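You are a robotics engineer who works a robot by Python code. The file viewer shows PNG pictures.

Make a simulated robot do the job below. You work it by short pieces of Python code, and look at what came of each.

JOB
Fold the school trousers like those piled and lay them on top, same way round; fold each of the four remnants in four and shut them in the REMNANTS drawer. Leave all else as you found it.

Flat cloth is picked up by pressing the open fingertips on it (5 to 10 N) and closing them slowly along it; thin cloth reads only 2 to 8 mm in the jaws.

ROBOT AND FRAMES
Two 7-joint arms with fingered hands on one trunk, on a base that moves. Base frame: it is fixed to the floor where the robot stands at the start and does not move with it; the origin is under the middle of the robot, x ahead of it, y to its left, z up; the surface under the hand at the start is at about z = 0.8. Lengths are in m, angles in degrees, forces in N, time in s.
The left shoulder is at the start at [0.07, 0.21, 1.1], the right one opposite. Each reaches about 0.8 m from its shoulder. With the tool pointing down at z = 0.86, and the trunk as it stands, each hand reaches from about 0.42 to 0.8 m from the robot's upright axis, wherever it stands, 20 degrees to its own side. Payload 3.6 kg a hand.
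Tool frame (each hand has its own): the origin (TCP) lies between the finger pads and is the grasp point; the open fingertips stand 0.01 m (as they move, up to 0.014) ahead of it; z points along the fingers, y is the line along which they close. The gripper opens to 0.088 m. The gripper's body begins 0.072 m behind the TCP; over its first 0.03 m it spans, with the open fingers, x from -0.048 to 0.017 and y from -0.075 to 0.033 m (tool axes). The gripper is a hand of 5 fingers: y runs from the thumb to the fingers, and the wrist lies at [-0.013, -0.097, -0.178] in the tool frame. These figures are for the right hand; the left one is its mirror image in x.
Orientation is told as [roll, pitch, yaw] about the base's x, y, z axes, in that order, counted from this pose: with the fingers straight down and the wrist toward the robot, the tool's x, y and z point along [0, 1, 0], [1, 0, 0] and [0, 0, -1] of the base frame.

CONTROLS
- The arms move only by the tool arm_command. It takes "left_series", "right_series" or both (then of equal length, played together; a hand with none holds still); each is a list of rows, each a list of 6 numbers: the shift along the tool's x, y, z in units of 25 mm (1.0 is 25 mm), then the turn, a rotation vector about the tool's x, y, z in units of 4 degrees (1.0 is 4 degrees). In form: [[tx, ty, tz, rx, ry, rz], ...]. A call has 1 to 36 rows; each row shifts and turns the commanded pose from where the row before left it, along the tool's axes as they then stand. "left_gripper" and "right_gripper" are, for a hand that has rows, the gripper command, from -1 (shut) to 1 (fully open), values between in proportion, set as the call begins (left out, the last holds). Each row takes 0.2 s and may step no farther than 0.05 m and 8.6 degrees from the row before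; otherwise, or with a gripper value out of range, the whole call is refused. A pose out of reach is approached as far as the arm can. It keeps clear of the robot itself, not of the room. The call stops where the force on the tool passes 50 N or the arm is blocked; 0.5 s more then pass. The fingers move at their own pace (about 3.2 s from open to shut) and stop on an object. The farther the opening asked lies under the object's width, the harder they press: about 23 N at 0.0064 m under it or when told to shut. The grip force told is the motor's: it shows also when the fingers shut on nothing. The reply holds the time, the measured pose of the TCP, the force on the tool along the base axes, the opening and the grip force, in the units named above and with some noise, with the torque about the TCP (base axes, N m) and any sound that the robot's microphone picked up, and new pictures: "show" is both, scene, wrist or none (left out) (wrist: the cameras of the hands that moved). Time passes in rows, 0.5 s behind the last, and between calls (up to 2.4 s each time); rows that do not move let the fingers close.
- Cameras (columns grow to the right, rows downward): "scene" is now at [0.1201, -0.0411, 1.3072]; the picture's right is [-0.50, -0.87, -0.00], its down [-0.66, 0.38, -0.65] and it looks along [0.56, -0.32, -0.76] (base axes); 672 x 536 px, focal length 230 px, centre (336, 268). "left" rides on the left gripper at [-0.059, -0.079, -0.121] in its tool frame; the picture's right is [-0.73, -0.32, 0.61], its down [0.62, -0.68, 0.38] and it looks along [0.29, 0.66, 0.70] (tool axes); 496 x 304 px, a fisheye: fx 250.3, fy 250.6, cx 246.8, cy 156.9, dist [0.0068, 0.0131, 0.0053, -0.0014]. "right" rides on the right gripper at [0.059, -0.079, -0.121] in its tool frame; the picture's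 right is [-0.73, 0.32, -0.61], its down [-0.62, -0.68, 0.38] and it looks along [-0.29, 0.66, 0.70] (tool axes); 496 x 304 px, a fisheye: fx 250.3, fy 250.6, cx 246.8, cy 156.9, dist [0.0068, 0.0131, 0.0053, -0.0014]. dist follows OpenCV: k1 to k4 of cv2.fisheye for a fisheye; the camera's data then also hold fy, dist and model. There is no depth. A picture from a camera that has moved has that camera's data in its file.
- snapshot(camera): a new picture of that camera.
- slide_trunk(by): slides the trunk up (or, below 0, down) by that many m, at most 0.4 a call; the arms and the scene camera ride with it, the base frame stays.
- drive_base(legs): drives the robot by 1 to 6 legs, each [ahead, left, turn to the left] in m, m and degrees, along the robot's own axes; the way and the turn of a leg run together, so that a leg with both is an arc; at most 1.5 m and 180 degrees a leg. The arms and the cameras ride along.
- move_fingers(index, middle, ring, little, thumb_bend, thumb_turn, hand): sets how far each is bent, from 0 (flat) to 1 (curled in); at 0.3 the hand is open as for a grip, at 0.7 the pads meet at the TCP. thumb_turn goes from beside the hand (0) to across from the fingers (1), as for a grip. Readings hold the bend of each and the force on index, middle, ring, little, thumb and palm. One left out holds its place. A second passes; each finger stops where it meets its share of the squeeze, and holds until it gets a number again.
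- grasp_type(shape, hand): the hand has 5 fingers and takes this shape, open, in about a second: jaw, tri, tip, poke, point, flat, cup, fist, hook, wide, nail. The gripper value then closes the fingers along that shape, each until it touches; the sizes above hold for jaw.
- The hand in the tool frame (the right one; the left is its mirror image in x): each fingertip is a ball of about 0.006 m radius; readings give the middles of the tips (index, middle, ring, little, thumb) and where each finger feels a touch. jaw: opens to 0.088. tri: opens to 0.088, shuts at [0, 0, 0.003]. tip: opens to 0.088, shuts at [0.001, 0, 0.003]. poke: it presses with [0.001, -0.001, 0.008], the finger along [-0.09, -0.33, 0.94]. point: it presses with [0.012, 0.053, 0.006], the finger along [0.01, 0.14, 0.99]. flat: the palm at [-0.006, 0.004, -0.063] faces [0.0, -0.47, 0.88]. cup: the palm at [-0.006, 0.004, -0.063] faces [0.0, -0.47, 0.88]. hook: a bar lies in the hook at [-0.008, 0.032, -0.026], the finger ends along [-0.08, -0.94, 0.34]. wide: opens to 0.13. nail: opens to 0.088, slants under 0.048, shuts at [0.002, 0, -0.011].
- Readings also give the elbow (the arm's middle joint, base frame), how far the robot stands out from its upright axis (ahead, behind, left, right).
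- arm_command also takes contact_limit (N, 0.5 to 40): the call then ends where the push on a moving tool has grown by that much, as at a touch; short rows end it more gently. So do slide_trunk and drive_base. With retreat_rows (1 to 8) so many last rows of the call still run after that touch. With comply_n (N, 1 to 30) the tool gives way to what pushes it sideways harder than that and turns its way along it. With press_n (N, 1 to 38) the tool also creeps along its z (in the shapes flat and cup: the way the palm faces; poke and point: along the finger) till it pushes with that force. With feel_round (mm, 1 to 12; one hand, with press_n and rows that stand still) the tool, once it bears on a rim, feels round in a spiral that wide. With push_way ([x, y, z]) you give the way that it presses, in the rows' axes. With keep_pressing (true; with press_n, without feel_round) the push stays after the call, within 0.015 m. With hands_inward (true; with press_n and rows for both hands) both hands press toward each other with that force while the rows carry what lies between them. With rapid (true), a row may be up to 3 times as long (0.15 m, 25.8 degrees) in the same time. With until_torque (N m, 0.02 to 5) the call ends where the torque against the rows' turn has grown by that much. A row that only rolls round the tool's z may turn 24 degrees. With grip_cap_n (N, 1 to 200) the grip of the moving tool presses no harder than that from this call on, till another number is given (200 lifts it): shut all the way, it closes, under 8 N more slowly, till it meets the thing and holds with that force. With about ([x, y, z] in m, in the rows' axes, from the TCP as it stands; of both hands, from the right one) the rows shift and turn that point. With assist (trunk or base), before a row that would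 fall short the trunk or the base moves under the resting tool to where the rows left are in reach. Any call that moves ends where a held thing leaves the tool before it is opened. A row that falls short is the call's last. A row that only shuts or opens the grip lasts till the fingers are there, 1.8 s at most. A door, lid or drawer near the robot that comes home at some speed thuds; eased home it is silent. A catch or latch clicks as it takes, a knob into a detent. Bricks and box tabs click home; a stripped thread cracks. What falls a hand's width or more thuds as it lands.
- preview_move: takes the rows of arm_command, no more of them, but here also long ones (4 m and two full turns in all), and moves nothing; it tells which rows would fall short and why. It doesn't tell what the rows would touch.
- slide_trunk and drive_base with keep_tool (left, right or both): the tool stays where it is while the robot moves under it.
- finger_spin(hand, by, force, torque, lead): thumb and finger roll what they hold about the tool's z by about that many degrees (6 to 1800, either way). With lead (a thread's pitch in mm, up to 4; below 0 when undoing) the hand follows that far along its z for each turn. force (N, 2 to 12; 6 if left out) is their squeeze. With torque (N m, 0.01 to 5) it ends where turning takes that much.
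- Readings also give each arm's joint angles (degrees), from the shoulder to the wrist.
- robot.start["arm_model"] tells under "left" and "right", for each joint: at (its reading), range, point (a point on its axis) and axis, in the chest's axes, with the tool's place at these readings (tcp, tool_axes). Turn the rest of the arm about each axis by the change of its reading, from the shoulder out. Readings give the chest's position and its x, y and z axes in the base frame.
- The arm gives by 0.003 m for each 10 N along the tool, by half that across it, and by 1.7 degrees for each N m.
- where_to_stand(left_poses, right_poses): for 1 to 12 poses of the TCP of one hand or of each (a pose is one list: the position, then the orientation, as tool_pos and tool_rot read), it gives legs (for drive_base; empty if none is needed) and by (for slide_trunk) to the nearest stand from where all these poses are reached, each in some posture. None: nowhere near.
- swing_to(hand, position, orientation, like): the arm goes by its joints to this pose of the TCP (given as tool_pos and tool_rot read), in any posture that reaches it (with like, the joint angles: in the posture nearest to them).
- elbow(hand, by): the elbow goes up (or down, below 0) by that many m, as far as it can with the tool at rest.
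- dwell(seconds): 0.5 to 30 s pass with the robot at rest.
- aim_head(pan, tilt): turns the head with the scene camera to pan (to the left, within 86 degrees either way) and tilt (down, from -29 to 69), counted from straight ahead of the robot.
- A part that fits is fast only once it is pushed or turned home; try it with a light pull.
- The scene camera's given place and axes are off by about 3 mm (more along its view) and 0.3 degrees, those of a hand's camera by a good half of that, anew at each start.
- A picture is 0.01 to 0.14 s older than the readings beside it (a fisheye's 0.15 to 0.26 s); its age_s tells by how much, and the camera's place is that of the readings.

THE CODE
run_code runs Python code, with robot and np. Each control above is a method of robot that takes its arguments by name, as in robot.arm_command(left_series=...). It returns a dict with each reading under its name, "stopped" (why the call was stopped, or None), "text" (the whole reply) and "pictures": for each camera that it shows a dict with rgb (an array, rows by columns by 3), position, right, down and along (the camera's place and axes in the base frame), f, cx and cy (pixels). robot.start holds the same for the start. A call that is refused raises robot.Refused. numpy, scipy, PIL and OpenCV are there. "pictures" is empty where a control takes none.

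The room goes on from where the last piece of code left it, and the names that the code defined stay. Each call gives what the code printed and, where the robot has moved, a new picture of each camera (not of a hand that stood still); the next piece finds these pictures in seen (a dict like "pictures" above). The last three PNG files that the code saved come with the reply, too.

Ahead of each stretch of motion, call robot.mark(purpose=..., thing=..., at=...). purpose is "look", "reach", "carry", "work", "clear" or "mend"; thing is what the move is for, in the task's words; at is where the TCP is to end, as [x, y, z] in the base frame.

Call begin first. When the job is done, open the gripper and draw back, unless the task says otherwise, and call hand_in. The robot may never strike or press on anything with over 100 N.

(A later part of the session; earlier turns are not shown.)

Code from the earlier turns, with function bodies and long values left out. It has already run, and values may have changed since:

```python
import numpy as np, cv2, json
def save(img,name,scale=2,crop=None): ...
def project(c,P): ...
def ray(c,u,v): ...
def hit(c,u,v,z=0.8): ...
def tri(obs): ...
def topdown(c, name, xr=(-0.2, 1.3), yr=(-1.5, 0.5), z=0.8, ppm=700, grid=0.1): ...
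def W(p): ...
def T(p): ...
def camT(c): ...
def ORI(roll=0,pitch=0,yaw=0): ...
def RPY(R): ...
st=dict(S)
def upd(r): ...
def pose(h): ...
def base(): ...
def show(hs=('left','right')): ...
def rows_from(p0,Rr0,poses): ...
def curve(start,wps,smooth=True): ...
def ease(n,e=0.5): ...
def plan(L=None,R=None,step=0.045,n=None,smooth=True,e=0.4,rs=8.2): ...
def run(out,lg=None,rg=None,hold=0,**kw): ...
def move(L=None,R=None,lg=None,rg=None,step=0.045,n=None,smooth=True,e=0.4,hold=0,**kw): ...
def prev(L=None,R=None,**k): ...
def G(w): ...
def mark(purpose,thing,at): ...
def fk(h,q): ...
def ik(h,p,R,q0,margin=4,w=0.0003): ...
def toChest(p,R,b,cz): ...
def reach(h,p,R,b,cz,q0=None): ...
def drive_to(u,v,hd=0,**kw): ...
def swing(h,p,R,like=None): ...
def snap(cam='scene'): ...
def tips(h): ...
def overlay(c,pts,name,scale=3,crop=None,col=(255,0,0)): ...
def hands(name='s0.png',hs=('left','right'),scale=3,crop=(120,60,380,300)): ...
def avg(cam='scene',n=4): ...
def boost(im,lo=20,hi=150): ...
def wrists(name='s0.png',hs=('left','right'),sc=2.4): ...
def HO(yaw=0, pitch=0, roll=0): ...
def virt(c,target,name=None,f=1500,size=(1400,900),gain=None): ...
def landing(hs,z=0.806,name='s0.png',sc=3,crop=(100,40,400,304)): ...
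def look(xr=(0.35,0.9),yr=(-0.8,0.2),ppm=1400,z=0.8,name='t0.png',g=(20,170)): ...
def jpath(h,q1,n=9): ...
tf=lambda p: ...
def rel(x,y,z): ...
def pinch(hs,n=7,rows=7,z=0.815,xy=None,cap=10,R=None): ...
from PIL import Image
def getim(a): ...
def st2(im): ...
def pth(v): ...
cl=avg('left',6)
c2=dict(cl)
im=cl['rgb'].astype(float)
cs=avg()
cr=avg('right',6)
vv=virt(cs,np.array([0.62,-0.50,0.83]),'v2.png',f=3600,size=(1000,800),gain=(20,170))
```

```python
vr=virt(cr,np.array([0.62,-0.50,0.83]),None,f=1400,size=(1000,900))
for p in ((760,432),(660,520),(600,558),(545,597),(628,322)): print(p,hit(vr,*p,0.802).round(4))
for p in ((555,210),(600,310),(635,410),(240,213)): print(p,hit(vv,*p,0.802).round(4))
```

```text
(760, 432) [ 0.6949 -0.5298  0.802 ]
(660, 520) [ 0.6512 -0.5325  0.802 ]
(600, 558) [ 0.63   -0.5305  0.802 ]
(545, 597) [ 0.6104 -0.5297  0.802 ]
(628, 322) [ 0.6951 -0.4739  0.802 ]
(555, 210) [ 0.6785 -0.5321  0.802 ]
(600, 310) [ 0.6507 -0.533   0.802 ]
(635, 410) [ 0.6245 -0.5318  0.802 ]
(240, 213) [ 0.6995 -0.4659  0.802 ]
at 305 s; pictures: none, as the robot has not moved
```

```python
mark('mend','yellow remnant: right end, take both layers',(0.628,-0.50,0.83))
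move(L=[((0.627,-0.503,0.84),HO(-90,0)),((0.629,-0.510,0.819),HO(-90,0))],step=0.018)
move(L=[((0.629,-0.506,0.826),HO(-90,0)),((0.627,-0.499,0.836),HO(-90,0))],n=7,lg=G(0.038)); show(('left',))
landing(('left',),0.803,'s0.png')
cr=avg('right',6)
vr=virt(cr,np.array([0.62,-0.50,0.81]),'v.png',f=1400,size=(1000,900),gain=(10,150))
cs=look((0.45,0.9),(-0.7,0.0),1400,0.804,'t0.png')
```

```text
t 307.9 stopped None base [ 0.136 -0.379 -0.351] chest z 1.2613
  left [ 0.6271 -0.4991  0.8362] [ -0.    0.2 -89.9] F [0.2 0.2 0.1] open 0.0373 grip 0.1 ff [0.0, 0.1, 0.0, 0.0, 0.0, 0.1] q [55.2, 3.3, -80.3, 59.3, 81.9, -49.3, -45.2]
at 308 s; pictures: scene, left, s0.png, v.png, t0.png
```

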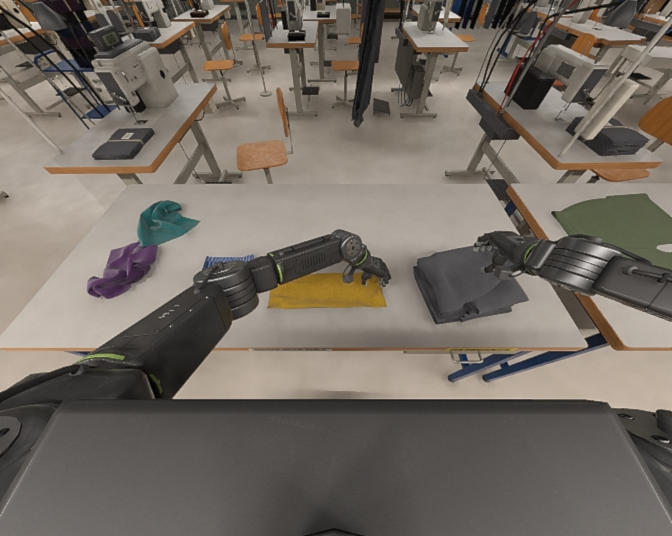

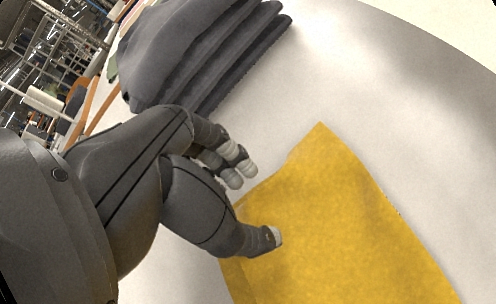

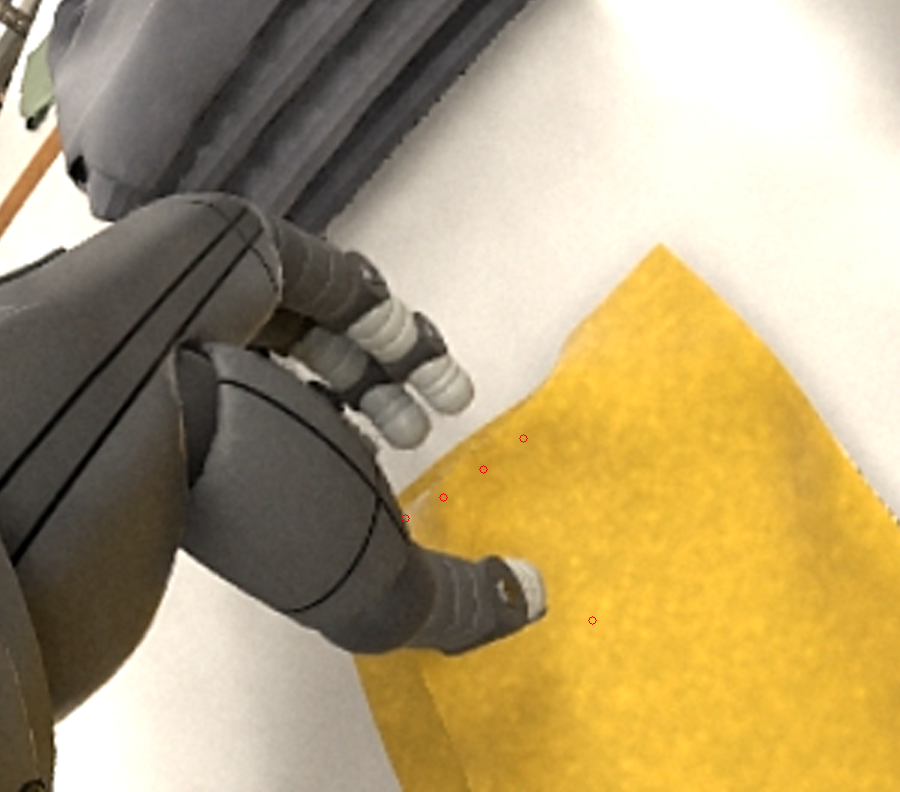

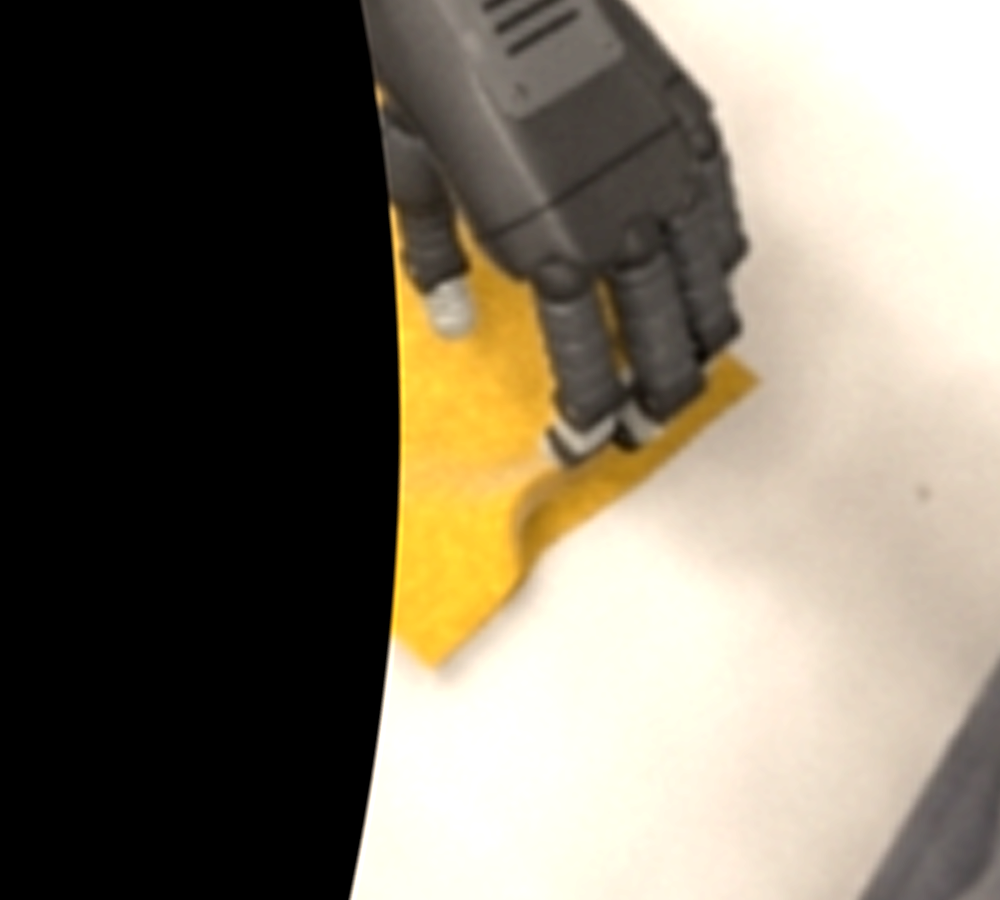

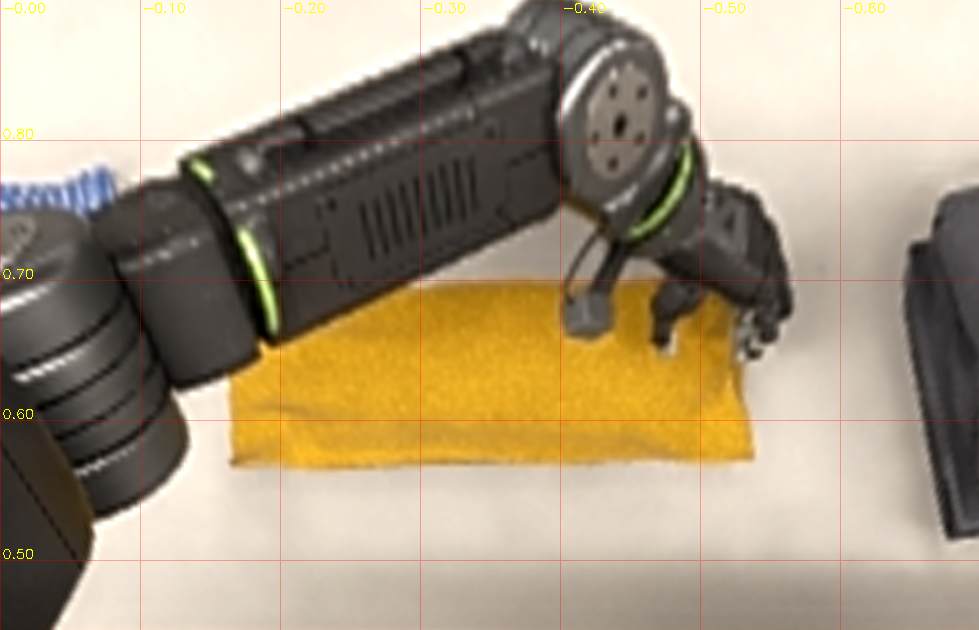

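```python
pinch(('left',),n=7.5,rows=8,z=0.816,xy={'left':(0.627,-0.5005)},cap=12)
mark('work','yellow remnant: second fold',(0.62,-0.199,0.83))
move(L=[((0.627,-0.498,0.835),HO(-90,0)),((0.626,-0.478,0.865),HO(-90,-1))],step=0.02); show(('left',)); print(tips('left'))
cr=avg('right',6)
vr=virt(cr,np.array([0.62,-0.50,0.83]),'v.png',f=1400,size=(1000,900),gain=(10,150))
cs=avg(); virt(cs,np.array([0.62,-0.42,0.84]),'v2.png',f=1800,size=(1300,700),gain=(20,170));
```

```text
shut left [ 0.6273 -0.5006  0.8111] [-0.5, 0.1, 7.8] 0.0 11.6 [[-0.0087, -0.0016, 0.0017], [0.0101, -0.0006, 0.0049]] [-0.0007, -0.0131, 0.0028]
t 314.9 stopped None base [ 0.136 -0.379 -0.351] chest z 1.2613
  left [ 0.6259 -0.4777  0.8627] [  0.2  -1.  -90.2] F [0.1 0.4 0.1] open 0.0 grip 11.6 ff [0.1, 0.1, 0.1, 0.0, 0.0, 0.1] q [55.7, 9.4, -78.1, 68.6, 81.2, -51.7, -42.5]
[[ 0.61722006 -0.4767402   0.85985263]
 [ 0.63602606 -0.47722512  0.85782555]
 [ 0.6494157  -0.4751813   0.8623367 ]
 [ 0.66197332 -0.47814033  0.87233321]
 [ 0.62534865 -0.46586272  0.85969067]]
at 315 s; pictures: scene, left, v.png, v2.png
```

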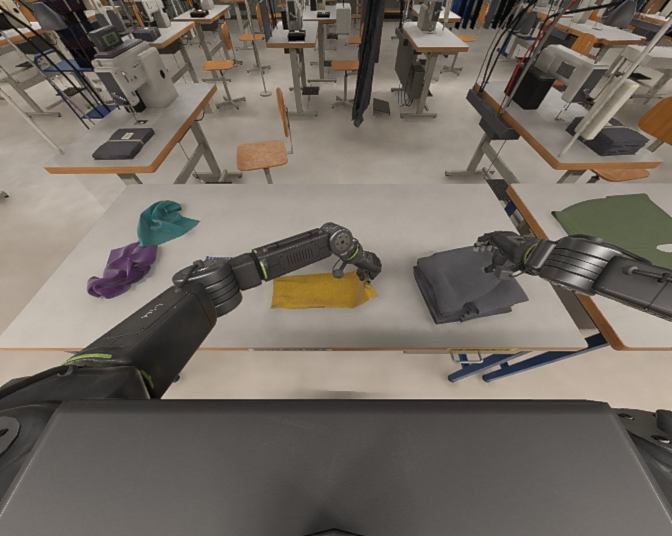

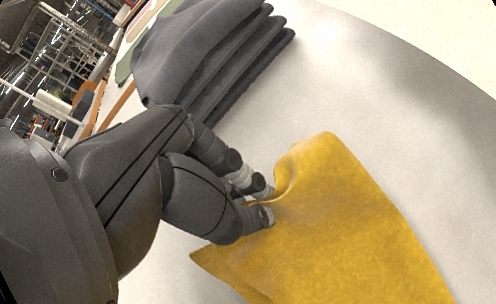

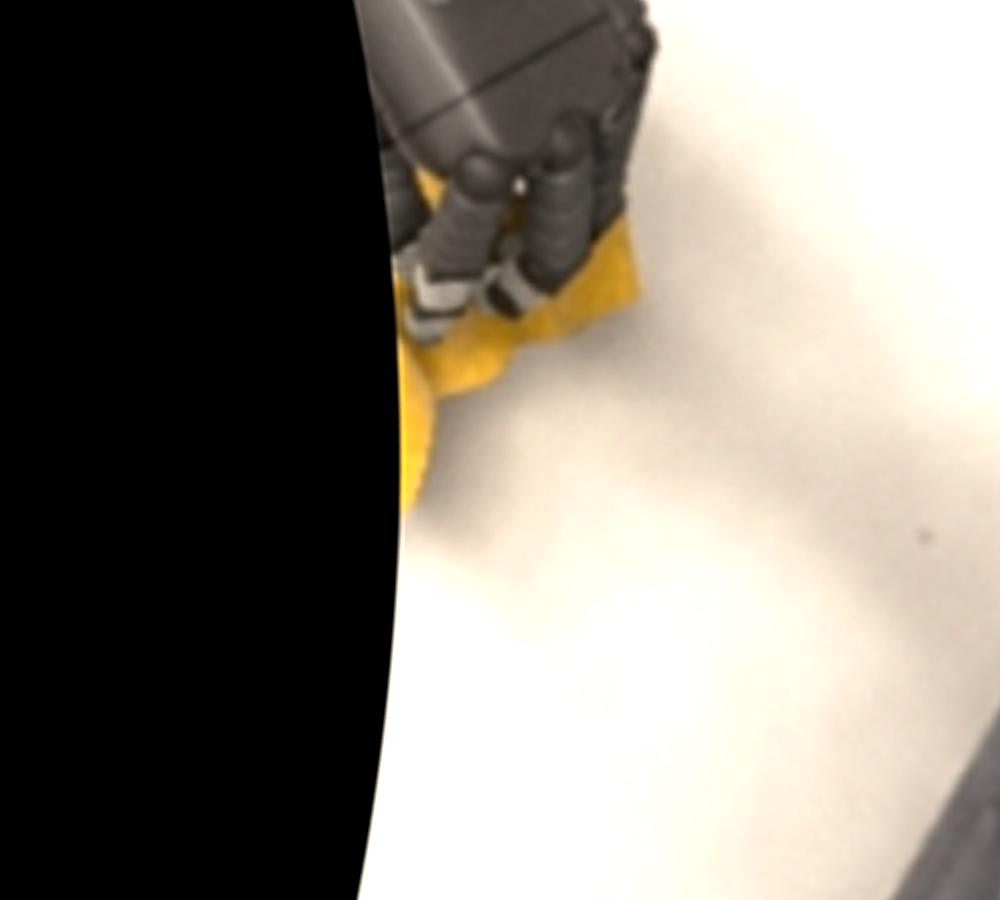

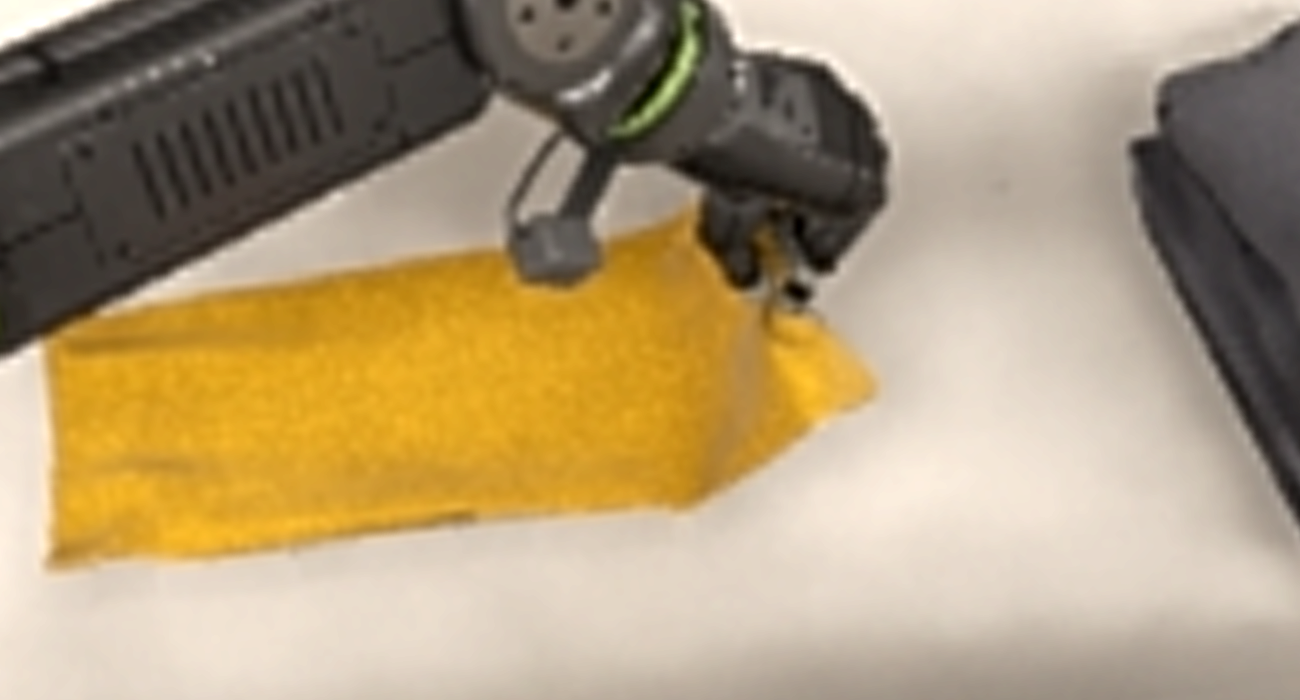

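```python
v2=virt(cs,np.array([0.62,-0.42,0.84]),None,f=1800,size=(1300,700))
a=hit(v2,45,342,0.804);b=hit(v2,47,570,0.804);print(a,b)
ve=(a[1]+b[1])/2
L=[((0.625,-0.43,0.905),HO(-90,-4)),((0.624,-0.355,0.925),HO(-90,-9)),((0.622,-0.28,0.90),HO(-90,-14)),((0.62,ve-0.058,0.855),HO(-90,-17)),((0.62,ve-0.045,0.831),HO(-90,-20))]
r=prev(L,None,step=0.022); print(r['text'][:30])
if 'every row' in r['text']:
    move(L=L,step=0.022); show(('left',)); print(tips('left'))
    wrists('w.png',('left',))
    cs=look((0.45,0.9),(-0.6,0.0),1600,0.808,'t0.png')
```

```text
[ 0.67223009 -0.1678954   0.804     ] [ 0.56654685 -0.1750097   0.804     ]
18 rows: every row is in reach
left fingertips at the last pose, as now bent (base frame): [[0.493, -0.418, 0.828], [0.511, -0.426, 0.826], [0.524, -0.428, 0.829], [0.537, -0.431, 0.839], [0.504, -0.412, 0.823]]
every row is in reach
left fin
t 319.1 stopped None base [ 0.136 -0.379 -0.351] chest z 1.2615
  left [ 0.6188 -0.2158  0.8303] [ -0.4 -20.3 -89.8] F [ 0.1  1.7 -0.2] open 0.0 grip 12.2 ff [0.0, 0.1, 0.1, 0.0, 0.0, 0.0] q [36.9, 40.3, -55.8, 67.7, 118.0, -63.0, -95.0]
[[ 0.61010126 -0.21583523  0.827384  ]
 [ 0.62889096 -0.21690273  0.82543016]
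 [ 0.64230711 -0.21343984  0.82886895]
 [ 0.65497364 -0.21288812  0.83914683]
 [ 0.61815659 -0.20559671  0.82354937]]
at 319 s; pictures: scene, left, w.png, t0.png
```

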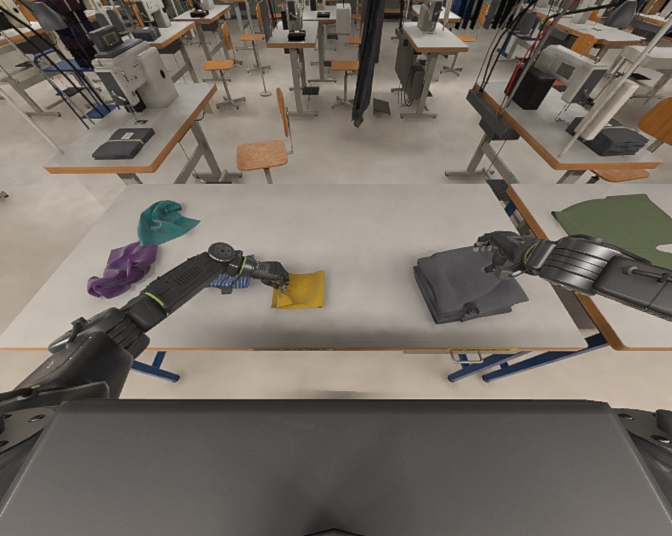

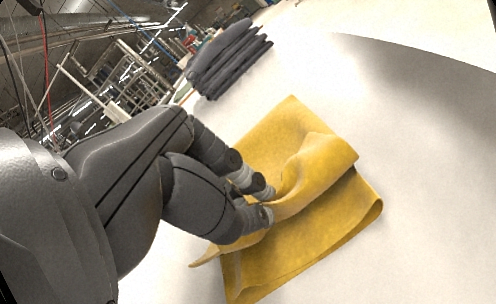

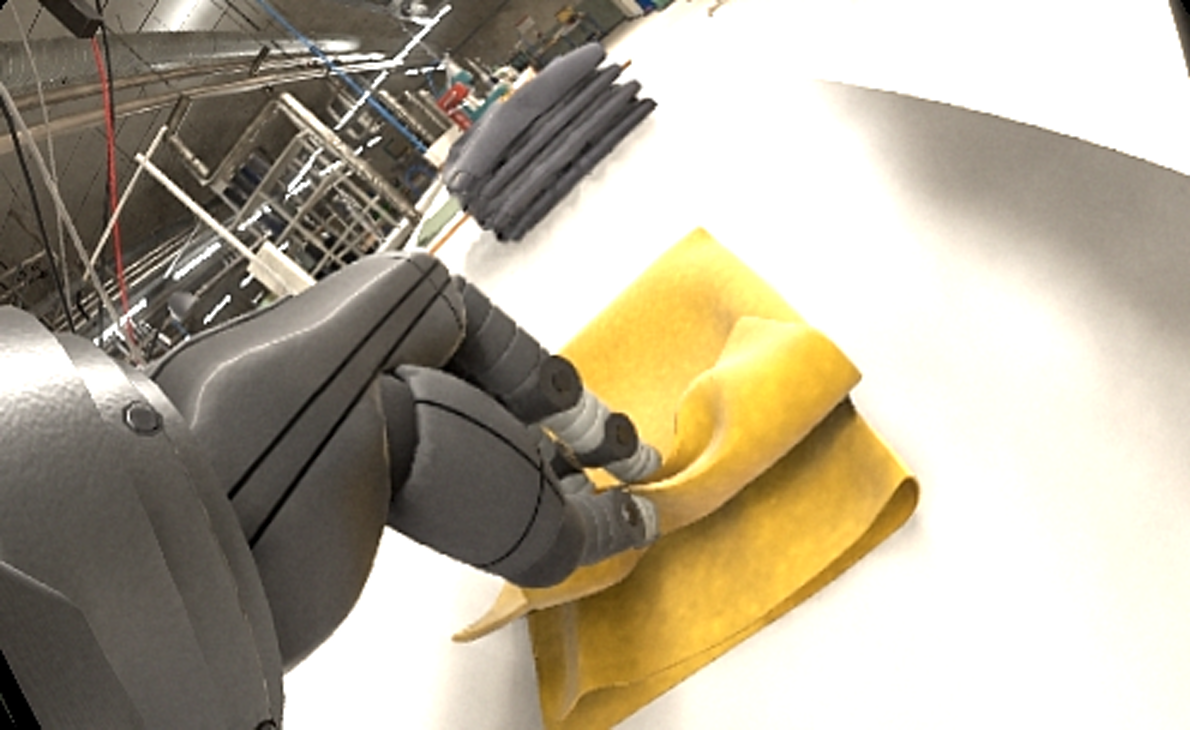

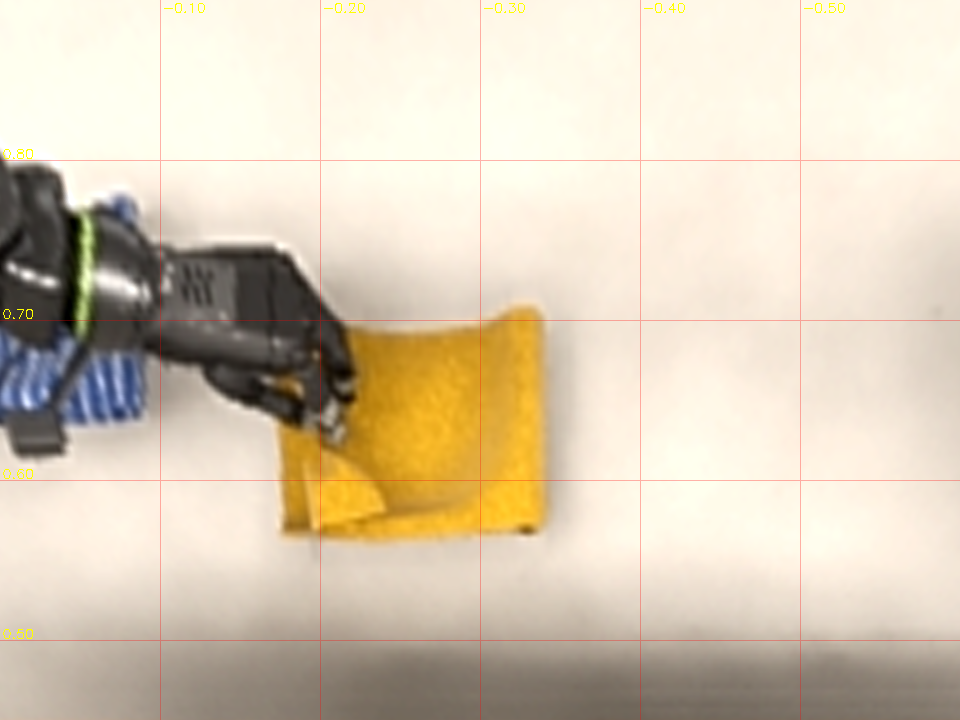

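```python
move(L=[((0.619,-0.226,0.838),HO(-90,-22)),((0.619,-0.239,0.832),HO(-90,-24))],step=0.008); show(('left',))
cs=look((0.45,0.9),(-0.6,0.0),1600,0.812,'t0.png')
```

```text
t 320.3 stopped None base [ 0.136 -0.379 -0.251] chest z 1.2615
  left [ 0.6188 -0.2386  0.8319] [ -0.1 -23.9 -89.8] F [ 0.   2.2 -0.1] open 0.0 grip 12.0 ff [0.1, 0.1, 0.0, 0.0, 0.0, 0.1] q [35.6, 37.9, -54.3, 67.1, 119.6, -62.6, -96.5]
at 320 s; pictures: scene, left, t0.png
```

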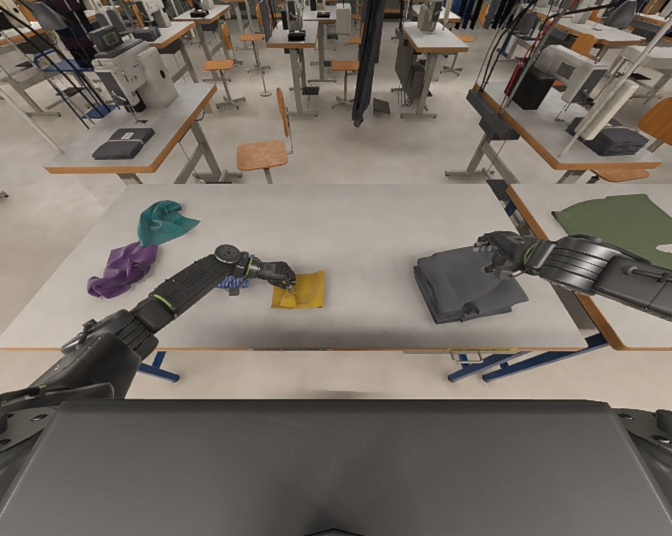

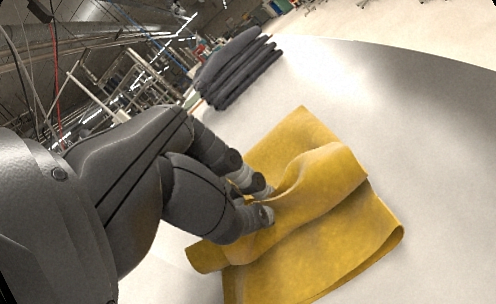

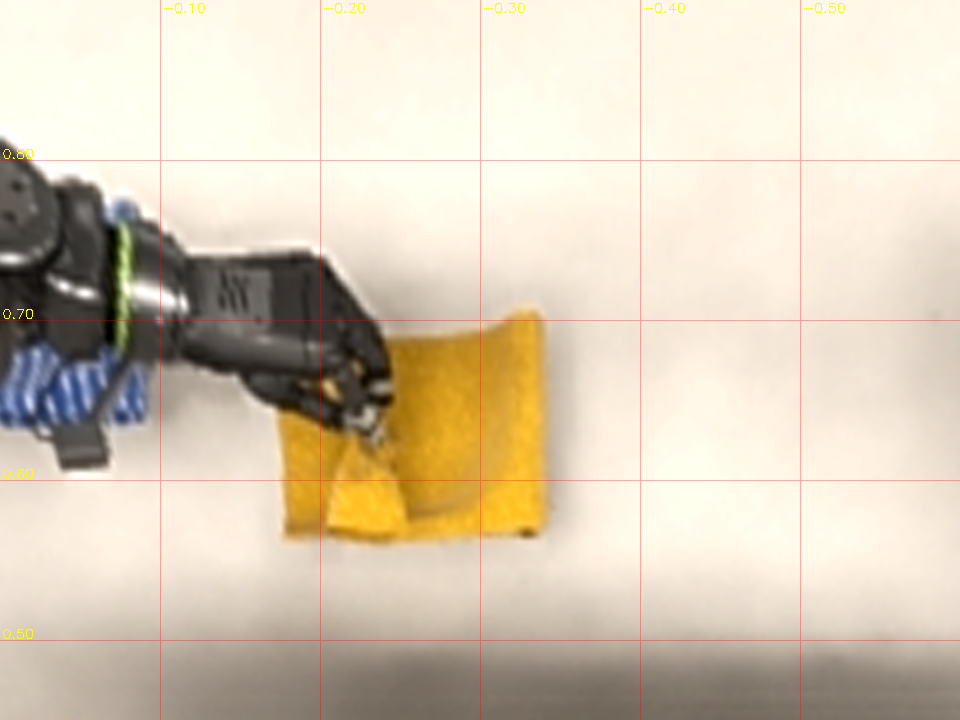

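```python
mark('mend','yellow remnant: second fold, even up the ends',(0.62,-0.238,0.83))
L=[((0.62,-0.262,0.875),HO(-90,-17)),((0.622,-0.32,0.912),HO(-90,-11)),((0.623,-0.368,0.915),HO(-90,-8))]
move(L=L,step=0.025)
L=[((0.622,-0.305,0.893),HO(-90,-14)),((0.62,-0.256,0.853),HO(-90,-18)),((0.62,-0.237,0.831),HO(-90,-22))]
move(L=L,step=0.02); show(('left',))
wrists('w.png',('left',))
cs=look((0.45,0.9),(-0.6,0.0),1600,0.812,'t0.png')
```

```text
t 325.3 stopped None base [ 0.136 -0.379 -0.351] chest z 1.261
  left [ 0.6195 -0.2363  0.8311] [  0.2 -21.8 -90.2] F [0.1 1.4 0.2] open 0.0 grip 11.8 ff [0.1, 0.0, 0.0, 0.0, 0.0, 0.0] q [37.2, 39.0, -57.1, 68.4, 119.1, -61.0, -95.1]
at 325 s; pictures: scene, w.png, t0.png
```

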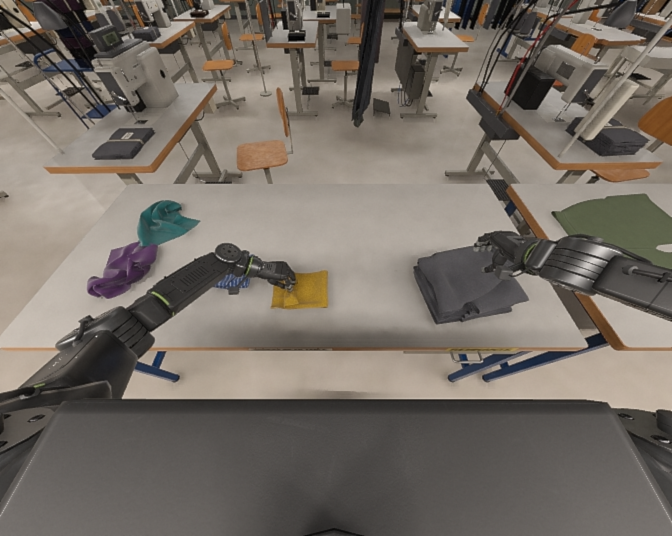

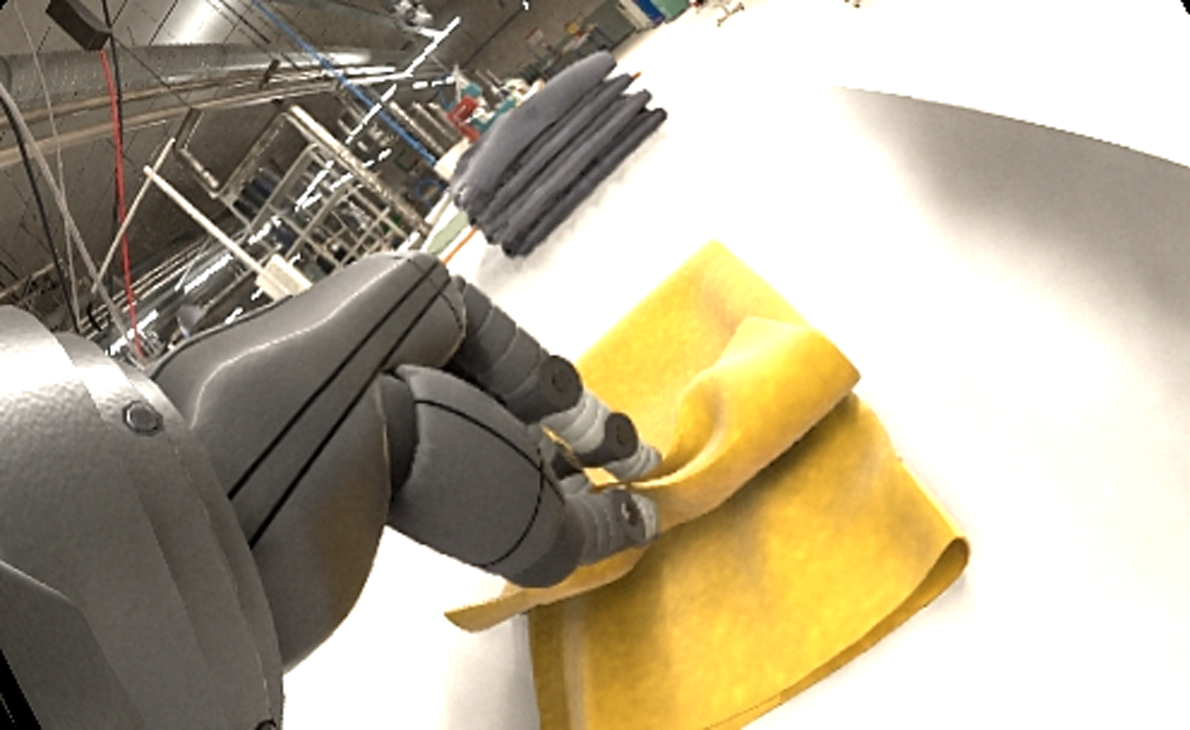

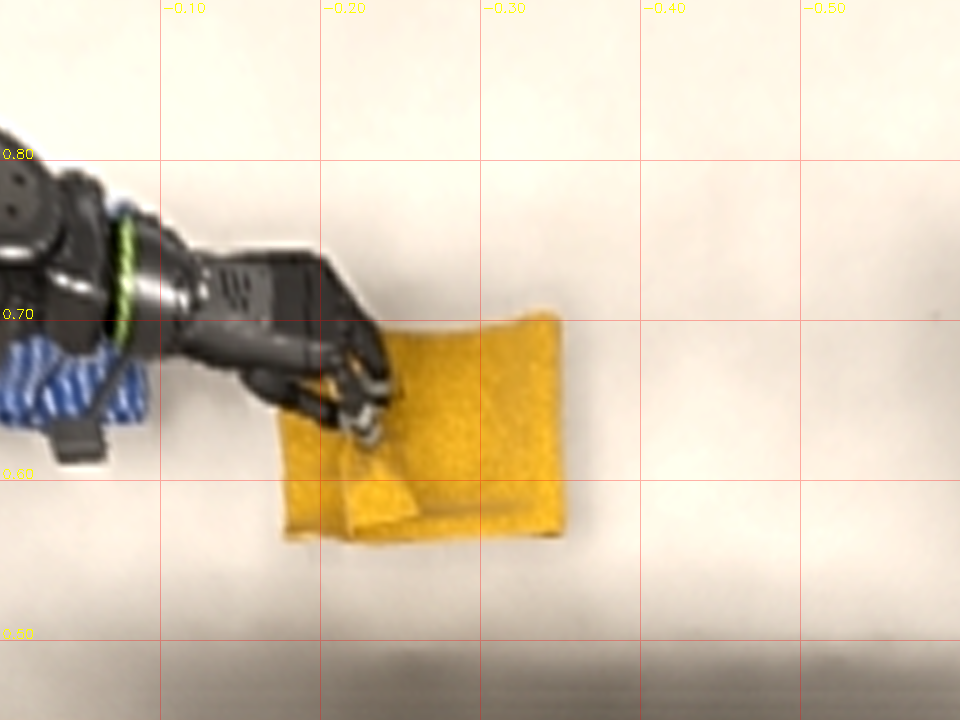

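```python
mark('work','yellow remnant: smooth the end down',(0.60,-0.14,0.83))
move(L=[((0.618,-0.217,0.831),HO(-90,-18))],n=7,lg=G(0.04),smooth=False)
wrists('w0.png',('left',))
move(L=[((0.612,-0.195,0.826),HO(-90,-6)),((0.604,-0.165,0.824),HO(-90,2)),((0.60,-0.14,0.828),HO(-90,2))],step=0.013); show(('left',))
wrists('w.png',('left',))
cs=look((0.45,0.9),(-0.6,0.0),1600,0.812,'t0.png')
```

```text
t 329.5 stopped None base [ 0.136 -0.379 -0.351] chest z 1.2616
  left [ 0.6003 -0.1401  0.8282] [ -0.1   2.2 -89.9] F [0.2 0.2 0.6] open 0.0394 grip 0.0 ff [0.1, 0.0, 0.0, 0.1, 0.0, 0.1] q [43.5, 51.6, -67.2, 81.3, 100.7, -58.6, -77.5]
at 330 s; pictures: scene, left, w0.png, w.png, t0.png
```

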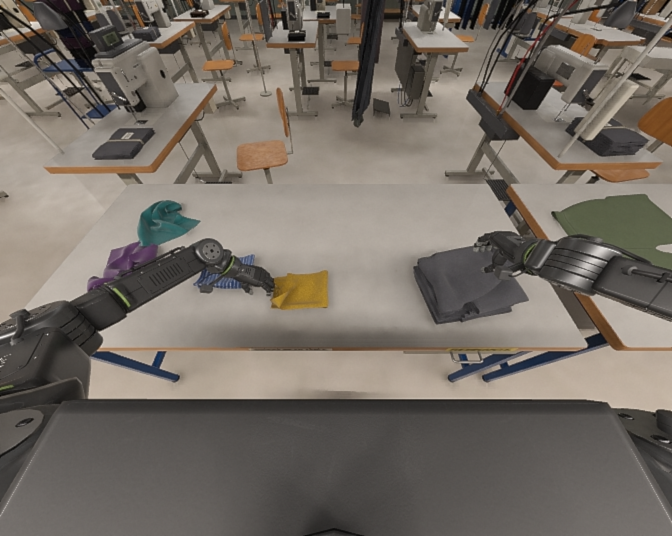

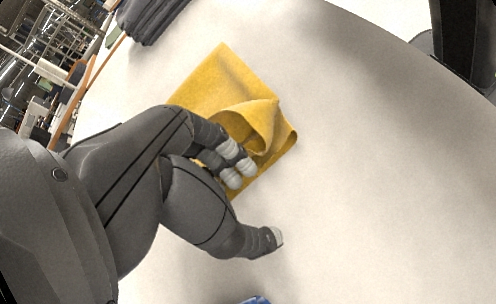

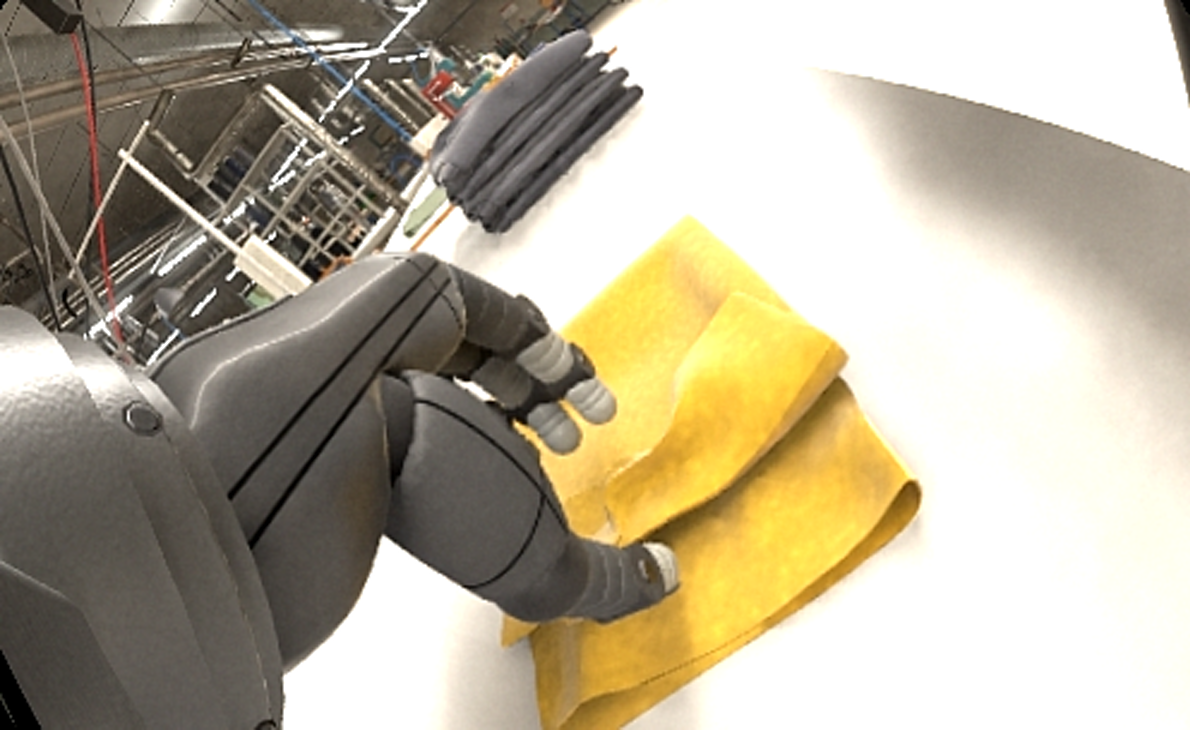

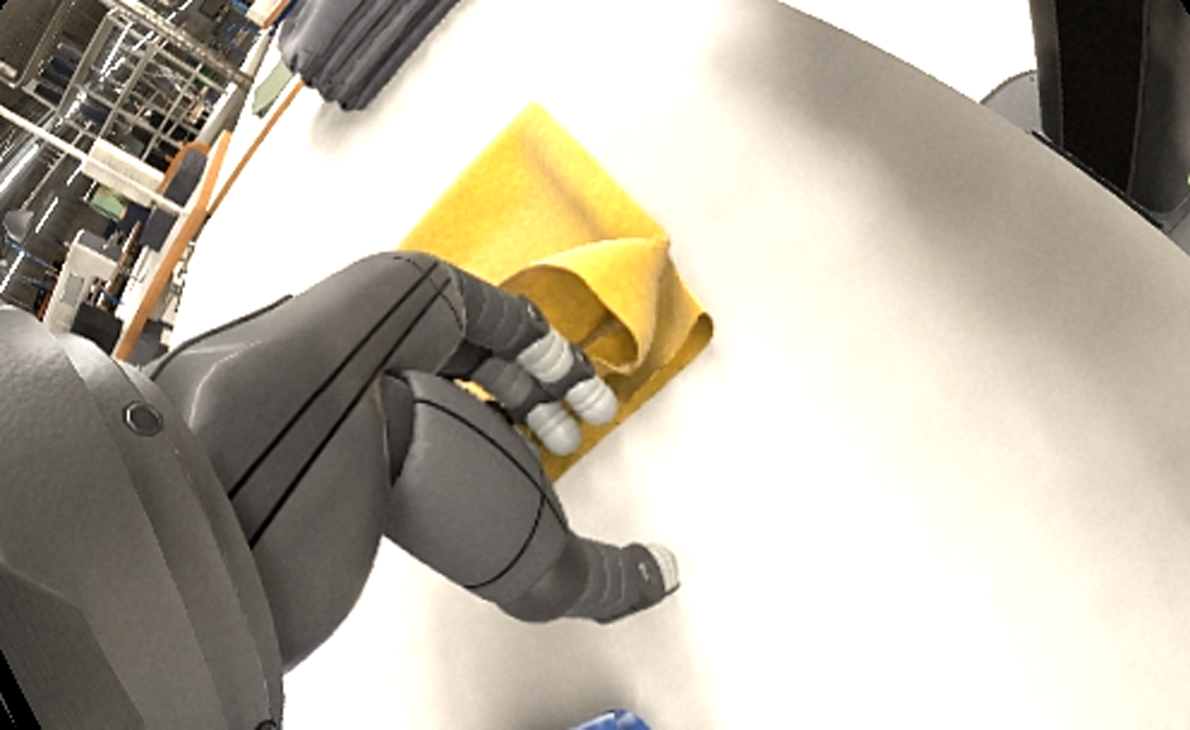

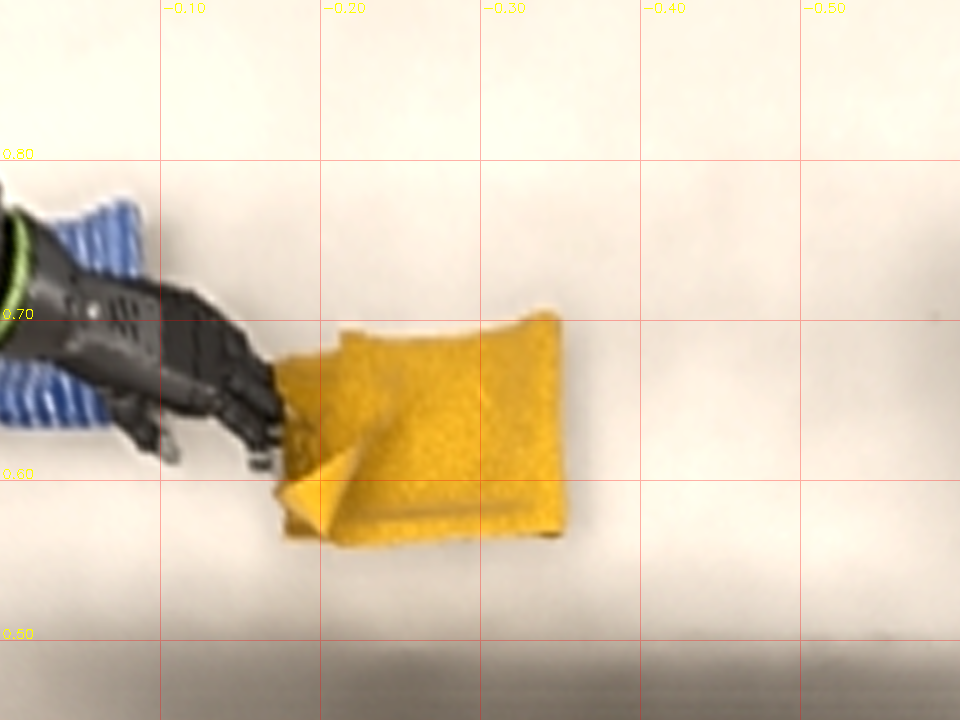

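```python
cl=avg('left',6)
vl=virt(cl,np.array([0.61,-0.21,0.815]),None,f=1300,size=(1000,800))
Image.fromarray(st2(vl['rgb'])).save('v.png')
cs=avg('scene',10); vs=virt(cs,np.array([0.62,-0.25,0.81]),'v2.png',f=3600,size=(1200,900),gain=(40,165))
```

```text
at 330 s; pictures: v.png, v2.png
```

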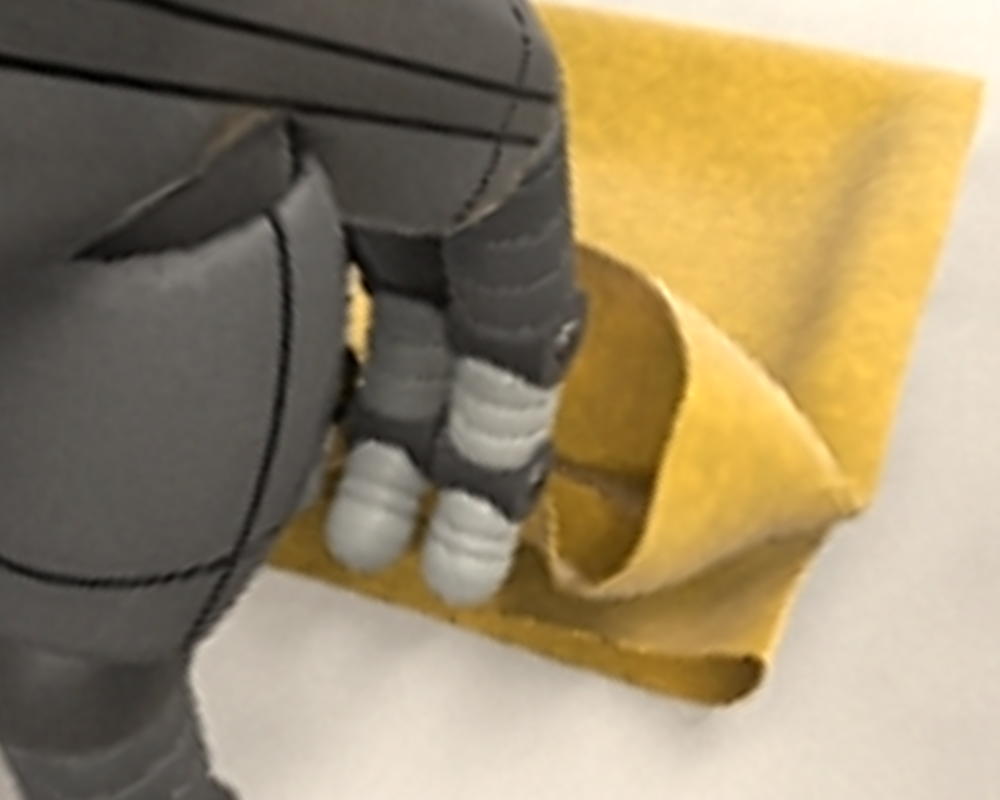

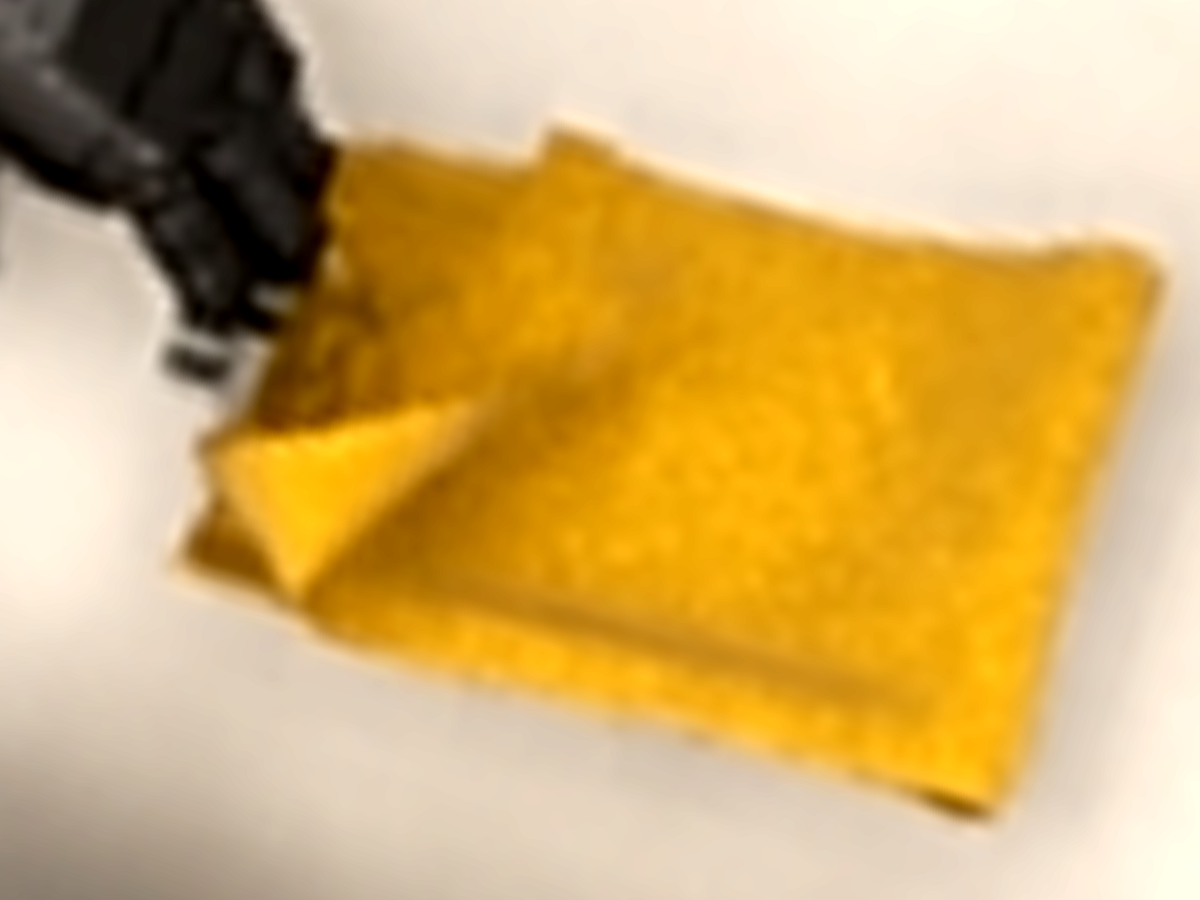

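```python
print(st['text'][-1500:])
print([ (j['range']) for j in robot.start['arm_model']['right']['joints']] if 'joints' in robot.start['arm_model']['right'] else robot.start['arm_model']['right'])
vs=virt(cs,np.array([0.43,-0.79,0.72]),'v2.png',f=2400,size=(1300,700),gain=(20,175))
```

```text
time: 329.5
left_tool_pos: [0.5111, -0.3446, 0.8282]
left_tool_rot: [-0.1, 2.2, -110.7]
left_force: [0.2, 0.1, 0.6]
left_wrist_torque: [0.03, -0.02, -0.01]
left_opening: 0.0394
left_grasp_force: 0.0
left_shape: jaw
left_bend: [0.52, 0.52, 0.52, 0.52, 0.52, 1.0]
left_finger forces: [0.1, 0.0, 0.0, 0.1, 0.0, 0.1]
left_fingertips: [[-0.0048, 0.0261, 0.0027], [0.0094, 0.0262, 0.0041], [0.0229, 0.0254, -0.0001], [0.0353, 0.0281, -0.0106], [0.0001, -0.0263, 0.0022]]
left_joint angles: [43.5, 51.6, -67.2, 81.3, 100.7, -58.6, -77.5]
left_elbow: [0.355, -0.076, 1.116]
right_tool_pos: [0.2856, -0.8805, 1.0305]
right_tool_rot: [0.2, -11.7, -20.7]
right_force: [-0.5, 0.0, -0.1]
right_wrist_torque: [0.01, -0.09, -0.01]
right_opening: 0.04
right_grasp_force: 0.0
right_shape: jaw
right_bend: [0.52, 0.52, 0.52, 0.52, 0.51, 1.0]
right_finger forces: [0.1, 0.0, 0.0, 0.1, 0.0, 0.0]
right_fingertips: [[0.0044, 0.0264, 0.0037], [-0.0089, 0.0257, 0.0026], [-0.0236, 0.0258, -0.0001], [-0.0357, 0.0283, -0.0101], [-0.0002, -0.0267, 0.0024]]
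right_joint angles: [32.1, 94.6, -51.1, 133.0, 33.4, -43.0, 67.5]
right_elbow: [-0.114, -0.916, 1.273]
left joints allow a turn about the tool's z of: [120.0, -110.0]
trunk travel left (down, up): [-0.797, 0.143]
robot x, y, heading: [-0.0076, -0.4031, -21.2]
stands out: [0.52, 0.27, 0.5, 0.59]
chest position: [-0.0063, -0.4035, 1.2616]
chest axes: [[0.9345, -0.356, -0.002], [0.356, 0.9345, 0.0003], [0.0018, -0.0009, 1.0]]
head pan, tilt: [0.0, 55.0]
{'at': [7.76, 132.23, -34.73, 129.45, 81.89, -14.72, 43.15], 'range': [[-66.0, 170.0], [-23.0, 147.0], [-147.0, 147.0], [2.0, 144.0], [-164.0, 164.0], [-81.0, 81.0], [-172.0, 172.0]], 'point': [[0.0676, -0.1403, 0.0006], [0.0676, -0.2082, 0.0007], [0.0591, -0.2763, 0.0621], [0.0647, -0.4462, 0.1965], [0.1469, -0.4537, 0.1444], [0.2919, -0.4193, 0.0139], [0.3251, -0.4194, -0.0299]], 'axis': [[0.0, -1.0, 0.0019], [-0.9905, -0.0003, -0.1373], [-0.0923, -0.7393, 0.6671], [0.4808, 0.5536, 0.68], [0.7319, 0.1737, -0.6589], [0.5459, -0.7282, 0.4144], [0.6043, -0.0005, -0.7968]], 'slides': [False, False, False, False, False, False, False], 'tcp': [0.3893, -0.4069, -0.1636], 'tool_axes': [[-0.0012, 1.0, -0.0015], [1.0, 0.0012, 0.0031], [0.0031, -0.0015, -1.0]]}
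at 330 s; pictures: v2.png
```

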